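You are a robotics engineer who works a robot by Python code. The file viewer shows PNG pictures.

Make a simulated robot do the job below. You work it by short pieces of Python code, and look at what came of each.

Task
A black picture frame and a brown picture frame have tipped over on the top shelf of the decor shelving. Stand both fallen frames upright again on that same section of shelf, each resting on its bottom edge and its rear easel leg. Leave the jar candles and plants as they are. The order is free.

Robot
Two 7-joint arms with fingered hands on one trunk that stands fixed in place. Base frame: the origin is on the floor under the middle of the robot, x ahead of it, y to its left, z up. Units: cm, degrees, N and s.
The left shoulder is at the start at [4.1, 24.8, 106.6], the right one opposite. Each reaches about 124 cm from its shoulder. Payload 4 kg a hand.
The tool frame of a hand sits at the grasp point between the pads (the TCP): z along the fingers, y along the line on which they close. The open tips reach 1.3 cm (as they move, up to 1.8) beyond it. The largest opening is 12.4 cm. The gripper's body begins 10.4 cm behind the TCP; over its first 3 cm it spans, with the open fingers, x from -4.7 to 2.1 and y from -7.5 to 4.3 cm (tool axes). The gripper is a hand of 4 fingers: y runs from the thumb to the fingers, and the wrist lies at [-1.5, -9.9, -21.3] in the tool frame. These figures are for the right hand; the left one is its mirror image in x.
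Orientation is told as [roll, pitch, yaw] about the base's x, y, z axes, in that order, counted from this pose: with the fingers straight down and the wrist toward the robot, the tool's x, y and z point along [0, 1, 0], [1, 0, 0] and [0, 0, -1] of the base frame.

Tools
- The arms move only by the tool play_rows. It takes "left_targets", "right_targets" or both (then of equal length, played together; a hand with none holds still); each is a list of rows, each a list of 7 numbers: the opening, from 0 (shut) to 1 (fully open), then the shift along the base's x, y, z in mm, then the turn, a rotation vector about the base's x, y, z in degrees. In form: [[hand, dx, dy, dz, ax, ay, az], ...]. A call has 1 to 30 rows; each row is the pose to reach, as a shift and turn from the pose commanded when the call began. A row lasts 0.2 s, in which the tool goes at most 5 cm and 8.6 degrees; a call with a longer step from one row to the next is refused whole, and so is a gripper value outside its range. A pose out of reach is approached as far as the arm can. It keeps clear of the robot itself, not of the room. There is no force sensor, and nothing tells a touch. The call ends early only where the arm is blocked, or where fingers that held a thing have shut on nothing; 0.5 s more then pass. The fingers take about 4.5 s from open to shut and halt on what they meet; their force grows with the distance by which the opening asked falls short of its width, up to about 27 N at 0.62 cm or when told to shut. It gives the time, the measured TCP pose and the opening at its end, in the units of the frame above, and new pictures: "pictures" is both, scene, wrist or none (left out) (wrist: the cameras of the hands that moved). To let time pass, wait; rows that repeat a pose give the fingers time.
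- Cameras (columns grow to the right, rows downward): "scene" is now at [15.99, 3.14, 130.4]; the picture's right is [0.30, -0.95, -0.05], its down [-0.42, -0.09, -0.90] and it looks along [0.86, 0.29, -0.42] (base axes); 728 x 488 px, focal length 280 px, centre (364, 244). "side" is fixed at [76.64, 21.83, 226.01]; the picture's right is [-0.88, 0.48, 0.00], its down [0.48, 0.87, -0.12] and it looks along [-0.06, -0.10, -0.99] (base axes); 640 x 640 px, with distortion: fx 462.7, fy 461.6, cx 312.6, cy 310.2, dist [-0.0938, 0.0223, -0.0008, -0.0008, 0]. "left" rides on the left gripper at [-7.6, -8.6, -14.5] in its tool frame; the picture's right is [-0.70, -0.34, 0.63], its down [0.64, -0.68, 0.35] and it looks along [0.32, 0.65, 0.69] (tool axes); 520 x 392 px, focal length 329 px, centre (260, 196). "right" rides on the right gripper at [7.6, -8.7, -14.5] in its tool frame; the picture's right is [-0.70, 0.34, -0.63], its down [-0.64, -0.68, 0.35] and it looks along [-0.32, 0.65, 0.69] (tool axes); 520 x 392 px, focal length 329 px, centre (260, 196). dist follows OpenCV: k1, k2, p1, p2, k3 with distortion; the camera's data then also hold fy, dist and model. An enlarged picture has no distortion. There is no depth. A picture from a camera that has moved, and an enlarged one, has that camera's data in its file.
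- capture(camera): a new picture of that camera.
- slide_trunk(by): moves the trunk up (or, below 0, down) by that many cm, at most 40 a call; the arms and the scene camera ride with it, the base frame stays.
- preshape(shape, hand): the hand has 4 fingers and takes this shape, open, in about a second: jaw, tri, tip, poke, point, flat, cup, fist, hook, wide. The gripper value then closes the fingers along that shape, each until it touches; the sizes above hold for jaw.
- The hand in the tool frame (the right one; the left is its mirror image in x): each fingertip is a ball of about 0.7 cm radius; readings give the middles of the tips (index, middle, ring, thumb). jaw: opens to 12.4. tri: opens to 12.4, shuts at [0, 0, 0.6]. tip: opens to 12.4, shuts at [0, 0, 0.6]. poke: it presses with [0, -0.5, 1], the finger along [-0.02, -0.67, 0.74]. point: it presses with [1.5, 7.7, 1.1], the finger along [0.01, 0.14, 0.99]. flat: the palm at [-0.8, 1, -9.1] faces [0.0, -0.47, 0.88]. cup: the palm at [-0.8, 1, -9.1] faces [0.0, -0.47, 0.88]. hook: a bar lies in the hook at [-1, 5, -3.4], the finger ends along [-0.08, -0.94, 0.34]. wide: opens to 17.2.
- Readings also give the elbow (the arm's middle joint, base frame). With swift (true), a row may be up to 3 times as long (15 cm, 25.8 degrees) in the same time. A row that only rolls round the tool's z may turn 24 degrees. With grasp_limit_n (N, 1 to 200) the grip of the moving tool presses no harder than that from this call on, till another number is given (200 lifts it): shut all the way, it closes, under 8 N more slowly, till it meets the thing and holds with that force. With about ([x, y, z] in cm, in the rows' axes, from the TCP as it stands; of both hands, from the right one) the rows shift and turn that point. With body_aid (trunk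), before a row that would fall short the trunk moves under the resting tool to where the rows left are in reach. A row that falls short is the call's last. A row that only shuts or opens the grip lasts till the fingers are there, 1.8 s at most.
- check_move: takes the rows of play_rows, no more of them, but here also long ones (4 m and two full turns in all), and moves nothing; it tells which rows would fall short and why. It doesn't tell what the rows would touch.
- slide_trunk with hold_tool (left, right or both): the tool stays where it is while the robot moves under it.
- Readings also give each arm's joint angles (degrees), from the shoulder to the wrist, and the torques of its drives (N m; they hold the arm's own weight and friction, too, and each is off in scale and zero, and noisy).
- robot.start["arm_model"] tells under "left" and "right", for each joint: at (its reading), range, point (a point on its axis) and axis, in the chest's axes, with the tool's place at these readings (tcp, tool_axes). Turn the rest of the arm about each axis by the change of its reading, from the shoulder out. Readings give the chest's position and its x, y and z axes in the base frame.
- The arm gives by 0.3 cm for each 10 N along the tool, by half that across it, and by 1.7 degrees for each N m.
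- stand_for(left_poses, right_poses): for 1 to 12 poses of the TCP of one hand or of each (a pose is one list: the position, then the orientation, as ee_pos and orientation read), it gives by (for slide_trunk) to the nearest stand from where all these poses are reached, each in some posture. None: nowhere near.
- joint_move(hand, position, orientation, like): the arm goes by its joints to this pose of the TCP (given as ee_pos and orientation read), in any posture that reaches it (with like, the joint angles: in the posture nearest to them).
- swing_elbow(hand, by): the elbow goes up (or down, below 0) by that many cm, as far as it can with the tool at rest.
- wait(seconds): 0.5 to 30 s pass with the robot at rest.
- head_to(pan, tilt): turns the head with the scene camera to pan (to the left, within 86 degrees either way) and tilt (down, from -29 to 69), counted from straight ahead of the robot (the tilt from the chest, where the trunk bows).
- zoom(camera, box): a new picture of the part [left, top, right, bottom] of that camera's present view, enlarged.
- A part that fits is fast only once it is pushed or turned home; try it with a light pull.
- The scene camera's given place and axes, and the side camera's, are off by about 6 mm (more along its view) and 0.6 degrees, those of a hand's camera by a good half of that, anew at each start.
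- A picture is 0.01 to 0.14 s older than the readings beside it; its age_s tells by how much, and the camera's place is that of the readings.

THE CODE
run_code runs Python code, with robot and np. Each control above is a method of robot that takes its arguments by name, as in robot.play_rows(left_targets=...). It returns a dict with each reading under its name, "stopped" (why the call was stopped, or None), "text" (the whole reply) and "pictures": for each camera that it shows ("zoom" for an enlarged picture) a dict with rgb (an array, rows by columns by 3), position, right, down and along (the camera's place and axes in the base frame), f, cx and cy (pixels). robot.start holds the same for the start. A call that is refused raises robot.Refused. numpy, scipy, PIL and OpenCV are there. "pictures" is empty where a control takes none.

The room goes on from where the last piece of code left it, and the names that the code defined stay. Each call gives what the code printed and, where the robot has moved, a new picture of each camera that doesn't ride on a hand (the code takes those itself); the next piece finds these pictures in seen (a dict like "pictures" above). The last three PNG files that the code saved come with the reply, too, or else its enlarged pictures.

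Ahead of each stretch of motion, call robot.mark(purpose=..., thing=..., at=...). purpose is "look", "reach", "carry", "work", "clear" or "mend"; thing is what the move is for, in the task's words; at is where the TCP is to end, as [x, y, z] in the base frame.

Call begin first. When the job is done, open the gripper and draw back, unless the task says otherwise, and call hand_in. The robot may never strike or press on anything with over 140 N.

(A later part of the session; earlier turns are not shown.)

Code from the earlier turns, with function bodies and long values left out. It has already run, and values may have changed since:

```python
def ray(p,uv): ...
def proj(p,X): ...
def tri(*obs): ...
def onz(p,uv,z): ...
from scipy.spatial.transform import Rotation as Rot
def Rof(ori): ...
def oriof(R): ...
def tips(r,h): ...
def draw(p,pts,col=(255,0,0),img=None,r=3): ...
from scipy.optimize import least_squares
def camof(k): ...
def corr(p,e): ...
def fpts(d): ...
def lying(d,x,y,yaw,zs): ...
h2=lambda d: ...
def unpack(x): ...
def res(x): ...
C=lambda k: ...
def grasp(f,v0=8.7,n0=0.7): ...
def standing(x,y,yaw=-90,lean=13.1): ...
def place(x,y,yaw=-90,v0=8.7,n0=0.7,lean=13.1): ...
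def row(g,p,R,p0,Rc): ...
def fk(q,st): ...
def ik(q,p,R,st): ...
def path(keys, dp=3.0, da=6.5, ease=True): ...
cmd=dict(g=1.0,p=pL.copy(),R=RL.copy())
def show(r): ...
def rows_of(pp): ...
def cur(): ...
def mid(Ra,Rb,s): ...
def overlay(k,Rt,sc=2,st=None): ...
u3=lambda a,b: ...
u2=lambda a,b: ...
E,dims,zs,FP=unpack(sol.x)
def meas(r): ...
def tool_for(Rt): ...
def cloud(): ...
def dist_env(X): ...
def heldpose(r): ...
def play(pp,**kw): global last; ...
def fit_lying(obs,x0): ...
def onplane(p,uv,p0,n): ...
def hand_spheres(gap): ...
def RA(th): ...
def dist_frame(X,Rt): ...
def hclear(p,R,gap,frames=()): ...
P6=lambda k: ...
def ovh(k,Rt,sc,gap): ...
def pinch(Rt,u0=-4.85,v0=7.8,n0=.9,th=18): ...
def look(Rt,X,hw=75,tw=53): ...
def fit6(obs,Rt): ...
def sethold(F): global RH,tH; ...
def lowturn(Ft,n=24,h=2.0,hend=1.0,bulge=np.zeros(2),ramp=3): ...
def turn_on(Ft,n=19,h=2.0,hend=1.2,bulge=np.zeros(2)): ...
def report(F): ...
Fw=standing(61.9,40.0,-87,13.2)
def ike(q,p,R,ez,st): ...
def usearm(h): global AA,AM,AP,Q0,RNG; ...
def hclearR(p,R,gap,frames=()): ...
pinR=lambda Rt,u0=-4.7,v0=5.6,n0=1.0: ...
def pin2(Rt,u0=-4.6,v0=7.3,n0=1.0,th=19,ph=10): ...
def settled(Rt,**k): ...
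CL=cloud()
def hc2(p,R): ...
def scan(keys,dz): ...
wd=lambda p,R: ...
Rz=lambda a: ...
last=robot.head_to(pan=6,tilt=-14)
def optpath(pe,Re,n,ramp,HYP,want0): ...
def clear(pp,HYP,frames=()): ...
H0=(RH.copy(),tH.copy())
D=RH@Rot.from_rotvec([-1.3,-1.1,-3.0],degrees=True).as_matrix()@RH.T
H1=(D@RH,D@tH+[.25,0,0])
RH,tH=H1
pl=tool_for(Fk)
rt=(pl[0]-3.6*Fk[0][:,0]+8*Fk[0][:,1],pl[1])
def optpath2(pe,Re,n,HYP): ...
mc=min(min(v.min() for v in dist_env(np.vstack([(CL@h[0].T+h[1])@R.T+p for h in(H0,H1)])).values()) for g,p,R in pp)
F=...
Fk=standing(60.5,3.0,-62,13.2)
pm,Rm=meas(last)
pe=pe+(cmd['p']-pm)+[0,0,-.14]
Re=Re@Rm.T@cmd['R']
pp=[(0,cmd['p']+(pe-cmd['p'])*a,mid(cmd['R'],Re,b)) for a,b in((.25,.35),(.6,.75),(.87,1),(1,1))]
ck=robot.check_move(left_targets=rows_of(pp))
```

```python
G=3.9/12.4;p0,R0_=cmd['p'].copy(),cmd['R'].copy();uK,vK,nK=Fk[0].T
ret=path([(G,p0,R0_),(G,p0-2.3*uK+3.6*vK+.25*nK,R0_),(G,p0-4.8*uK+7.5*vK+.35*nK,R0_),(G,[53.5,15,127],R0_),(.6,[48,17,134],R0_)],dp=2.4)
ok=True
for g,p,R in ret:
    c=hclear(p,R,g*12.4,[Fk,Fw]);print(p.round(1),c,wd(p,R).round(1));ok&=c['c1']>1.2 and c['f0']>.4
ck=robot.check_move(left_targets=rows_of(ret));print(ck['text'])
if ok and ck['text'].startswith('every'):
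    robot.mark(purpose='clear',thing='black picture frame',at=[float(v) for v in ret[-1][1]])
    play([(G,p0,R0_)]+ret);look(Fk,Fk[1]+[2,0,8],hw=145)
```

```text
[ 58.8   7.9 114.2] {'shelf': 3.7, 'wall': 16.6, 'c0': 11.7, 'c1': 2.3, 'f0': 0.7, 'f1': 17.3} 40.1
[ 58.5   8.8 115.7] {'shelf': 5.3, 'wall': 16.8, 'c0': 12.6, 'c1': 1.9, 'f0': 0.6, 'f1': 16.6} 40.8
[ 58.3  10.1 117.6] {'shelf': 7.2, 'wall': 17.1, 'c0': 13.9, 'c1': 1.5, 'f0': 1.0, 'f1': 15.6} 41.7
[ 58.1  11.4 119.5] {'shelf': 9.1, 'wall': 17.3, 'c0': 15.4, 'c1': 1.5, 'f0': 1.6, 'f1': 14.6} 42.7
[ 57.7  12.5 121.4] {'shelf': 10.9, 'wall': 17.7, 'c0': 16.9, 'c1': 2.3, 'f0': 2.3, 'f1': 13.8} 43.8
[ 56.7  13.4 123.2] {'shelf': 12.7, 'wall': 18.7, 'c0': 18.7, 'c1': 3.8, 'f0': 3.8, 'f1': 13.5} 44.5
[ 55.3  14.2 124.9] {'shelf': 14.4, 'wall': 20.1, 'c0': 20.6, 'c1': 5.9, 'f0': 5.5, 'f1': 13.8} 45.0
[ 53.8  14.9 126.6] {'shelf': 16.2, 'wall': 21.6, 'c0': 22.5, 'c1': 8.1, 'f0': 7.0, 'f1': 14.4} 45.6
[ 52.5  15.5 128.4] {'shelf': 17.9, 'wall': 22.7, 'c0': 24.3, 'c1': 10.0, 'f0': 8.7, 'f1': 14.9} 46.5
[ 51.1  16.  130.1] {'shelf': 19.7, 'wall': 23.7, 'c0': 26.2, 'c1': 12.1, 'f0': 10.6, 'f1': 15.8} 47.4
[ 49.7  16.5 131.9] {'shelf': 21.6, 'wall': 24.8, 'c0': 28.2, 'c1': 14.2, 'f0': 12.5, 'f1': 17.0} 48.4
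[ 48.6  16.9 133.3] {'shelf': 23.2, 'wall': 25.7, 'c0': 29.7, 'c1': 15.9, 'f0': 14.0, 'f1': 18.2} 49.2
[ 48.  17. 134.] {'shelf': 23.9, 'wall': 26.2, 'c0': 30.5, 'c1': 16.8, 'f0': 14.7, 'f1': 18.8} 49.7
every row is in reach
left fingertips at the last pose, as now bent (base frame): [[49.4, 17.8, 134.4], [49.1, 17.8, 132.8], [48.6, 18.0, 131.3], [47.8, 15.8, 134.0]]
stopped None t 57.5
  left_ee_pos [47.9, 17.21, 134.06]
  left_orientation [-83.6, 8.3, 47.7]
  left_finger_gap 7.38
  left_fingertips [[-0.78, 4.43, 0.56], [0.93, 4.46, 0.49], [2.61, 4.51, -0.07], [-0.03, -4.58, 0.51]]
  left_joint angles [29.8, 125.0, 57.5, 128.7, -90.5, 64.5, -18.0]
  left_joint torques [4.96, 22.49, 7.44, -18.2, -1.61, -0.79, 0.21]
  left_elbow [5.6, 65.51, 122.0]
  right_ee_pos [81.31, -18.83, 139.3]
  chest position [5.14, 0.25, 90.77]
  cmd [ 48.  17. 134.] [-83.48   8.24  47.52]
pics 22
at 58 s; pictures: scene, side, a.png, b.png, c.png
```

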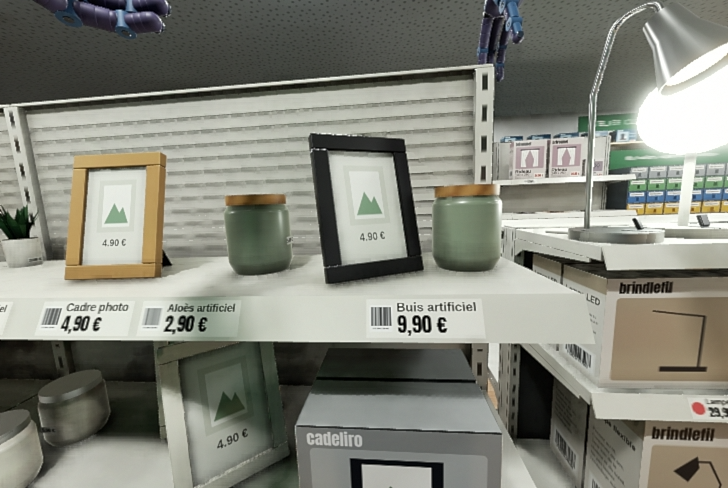

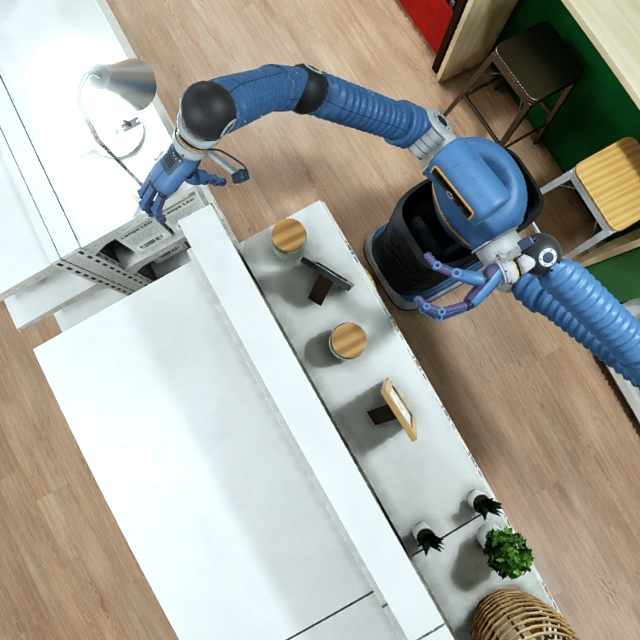

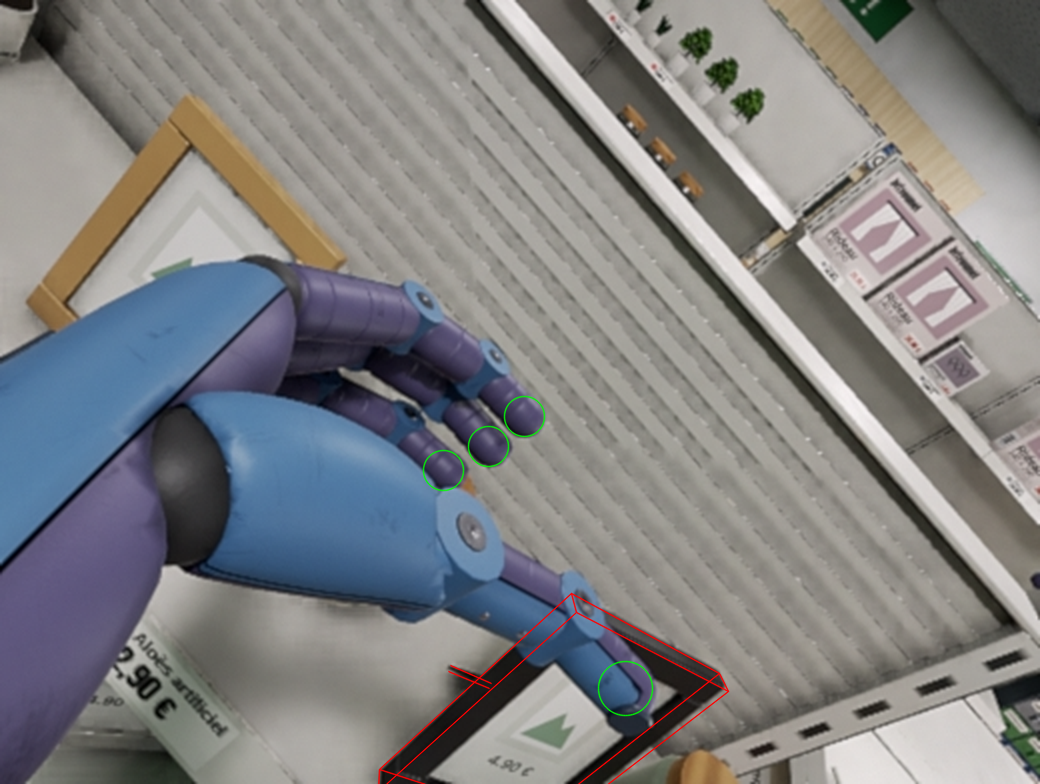

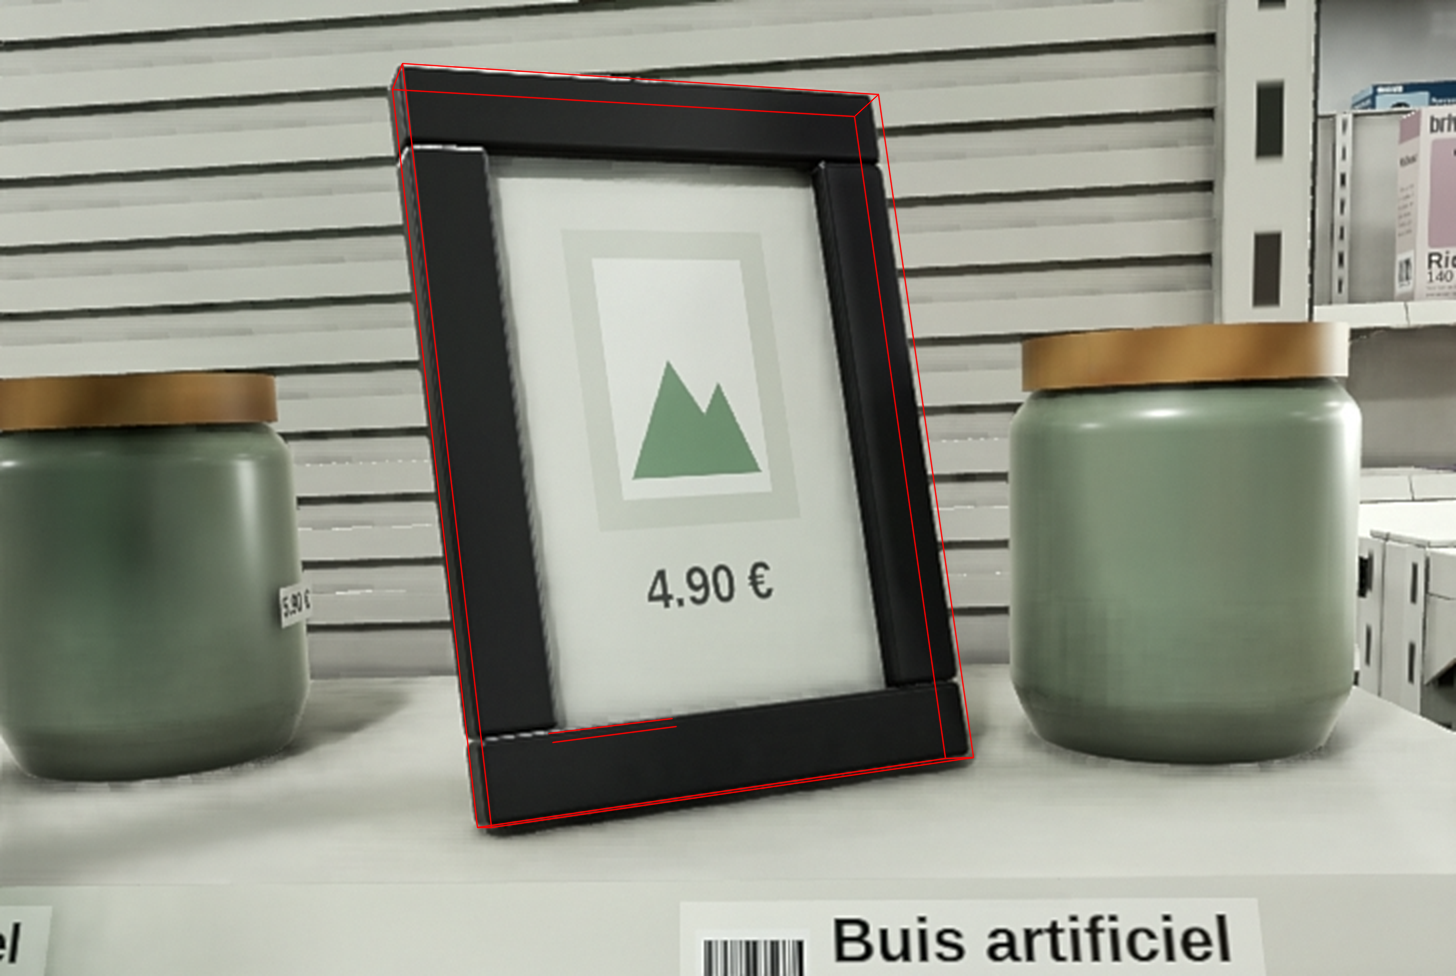

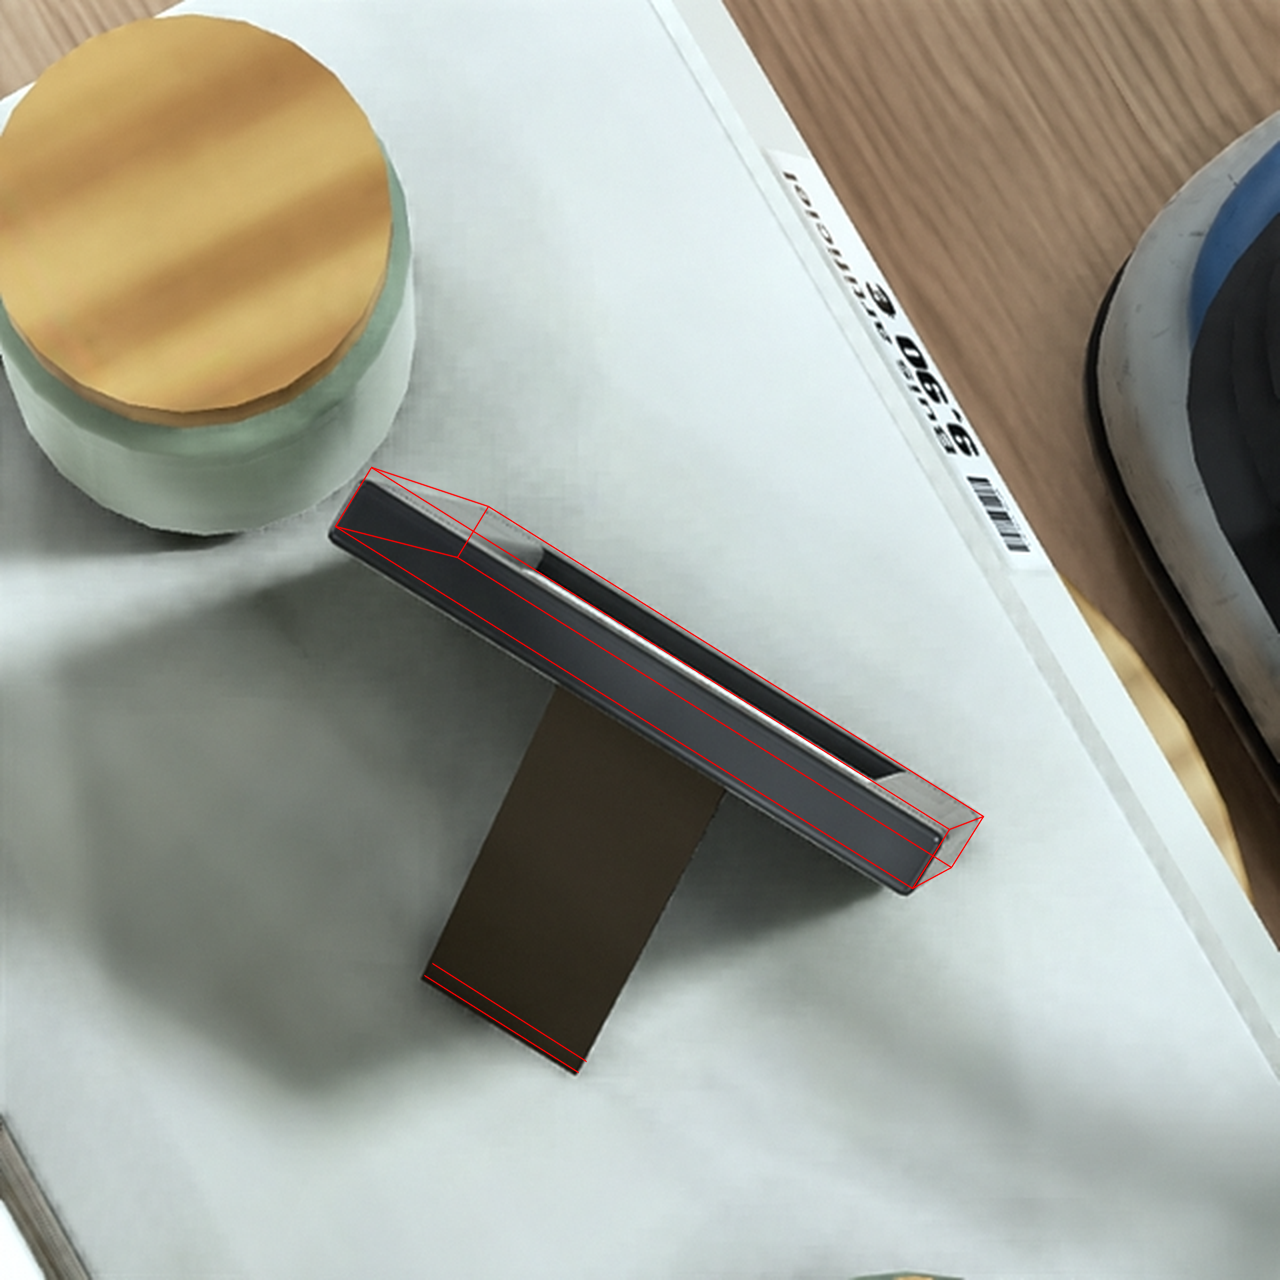

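Request:
hand_in()

```text
Handed in.
```

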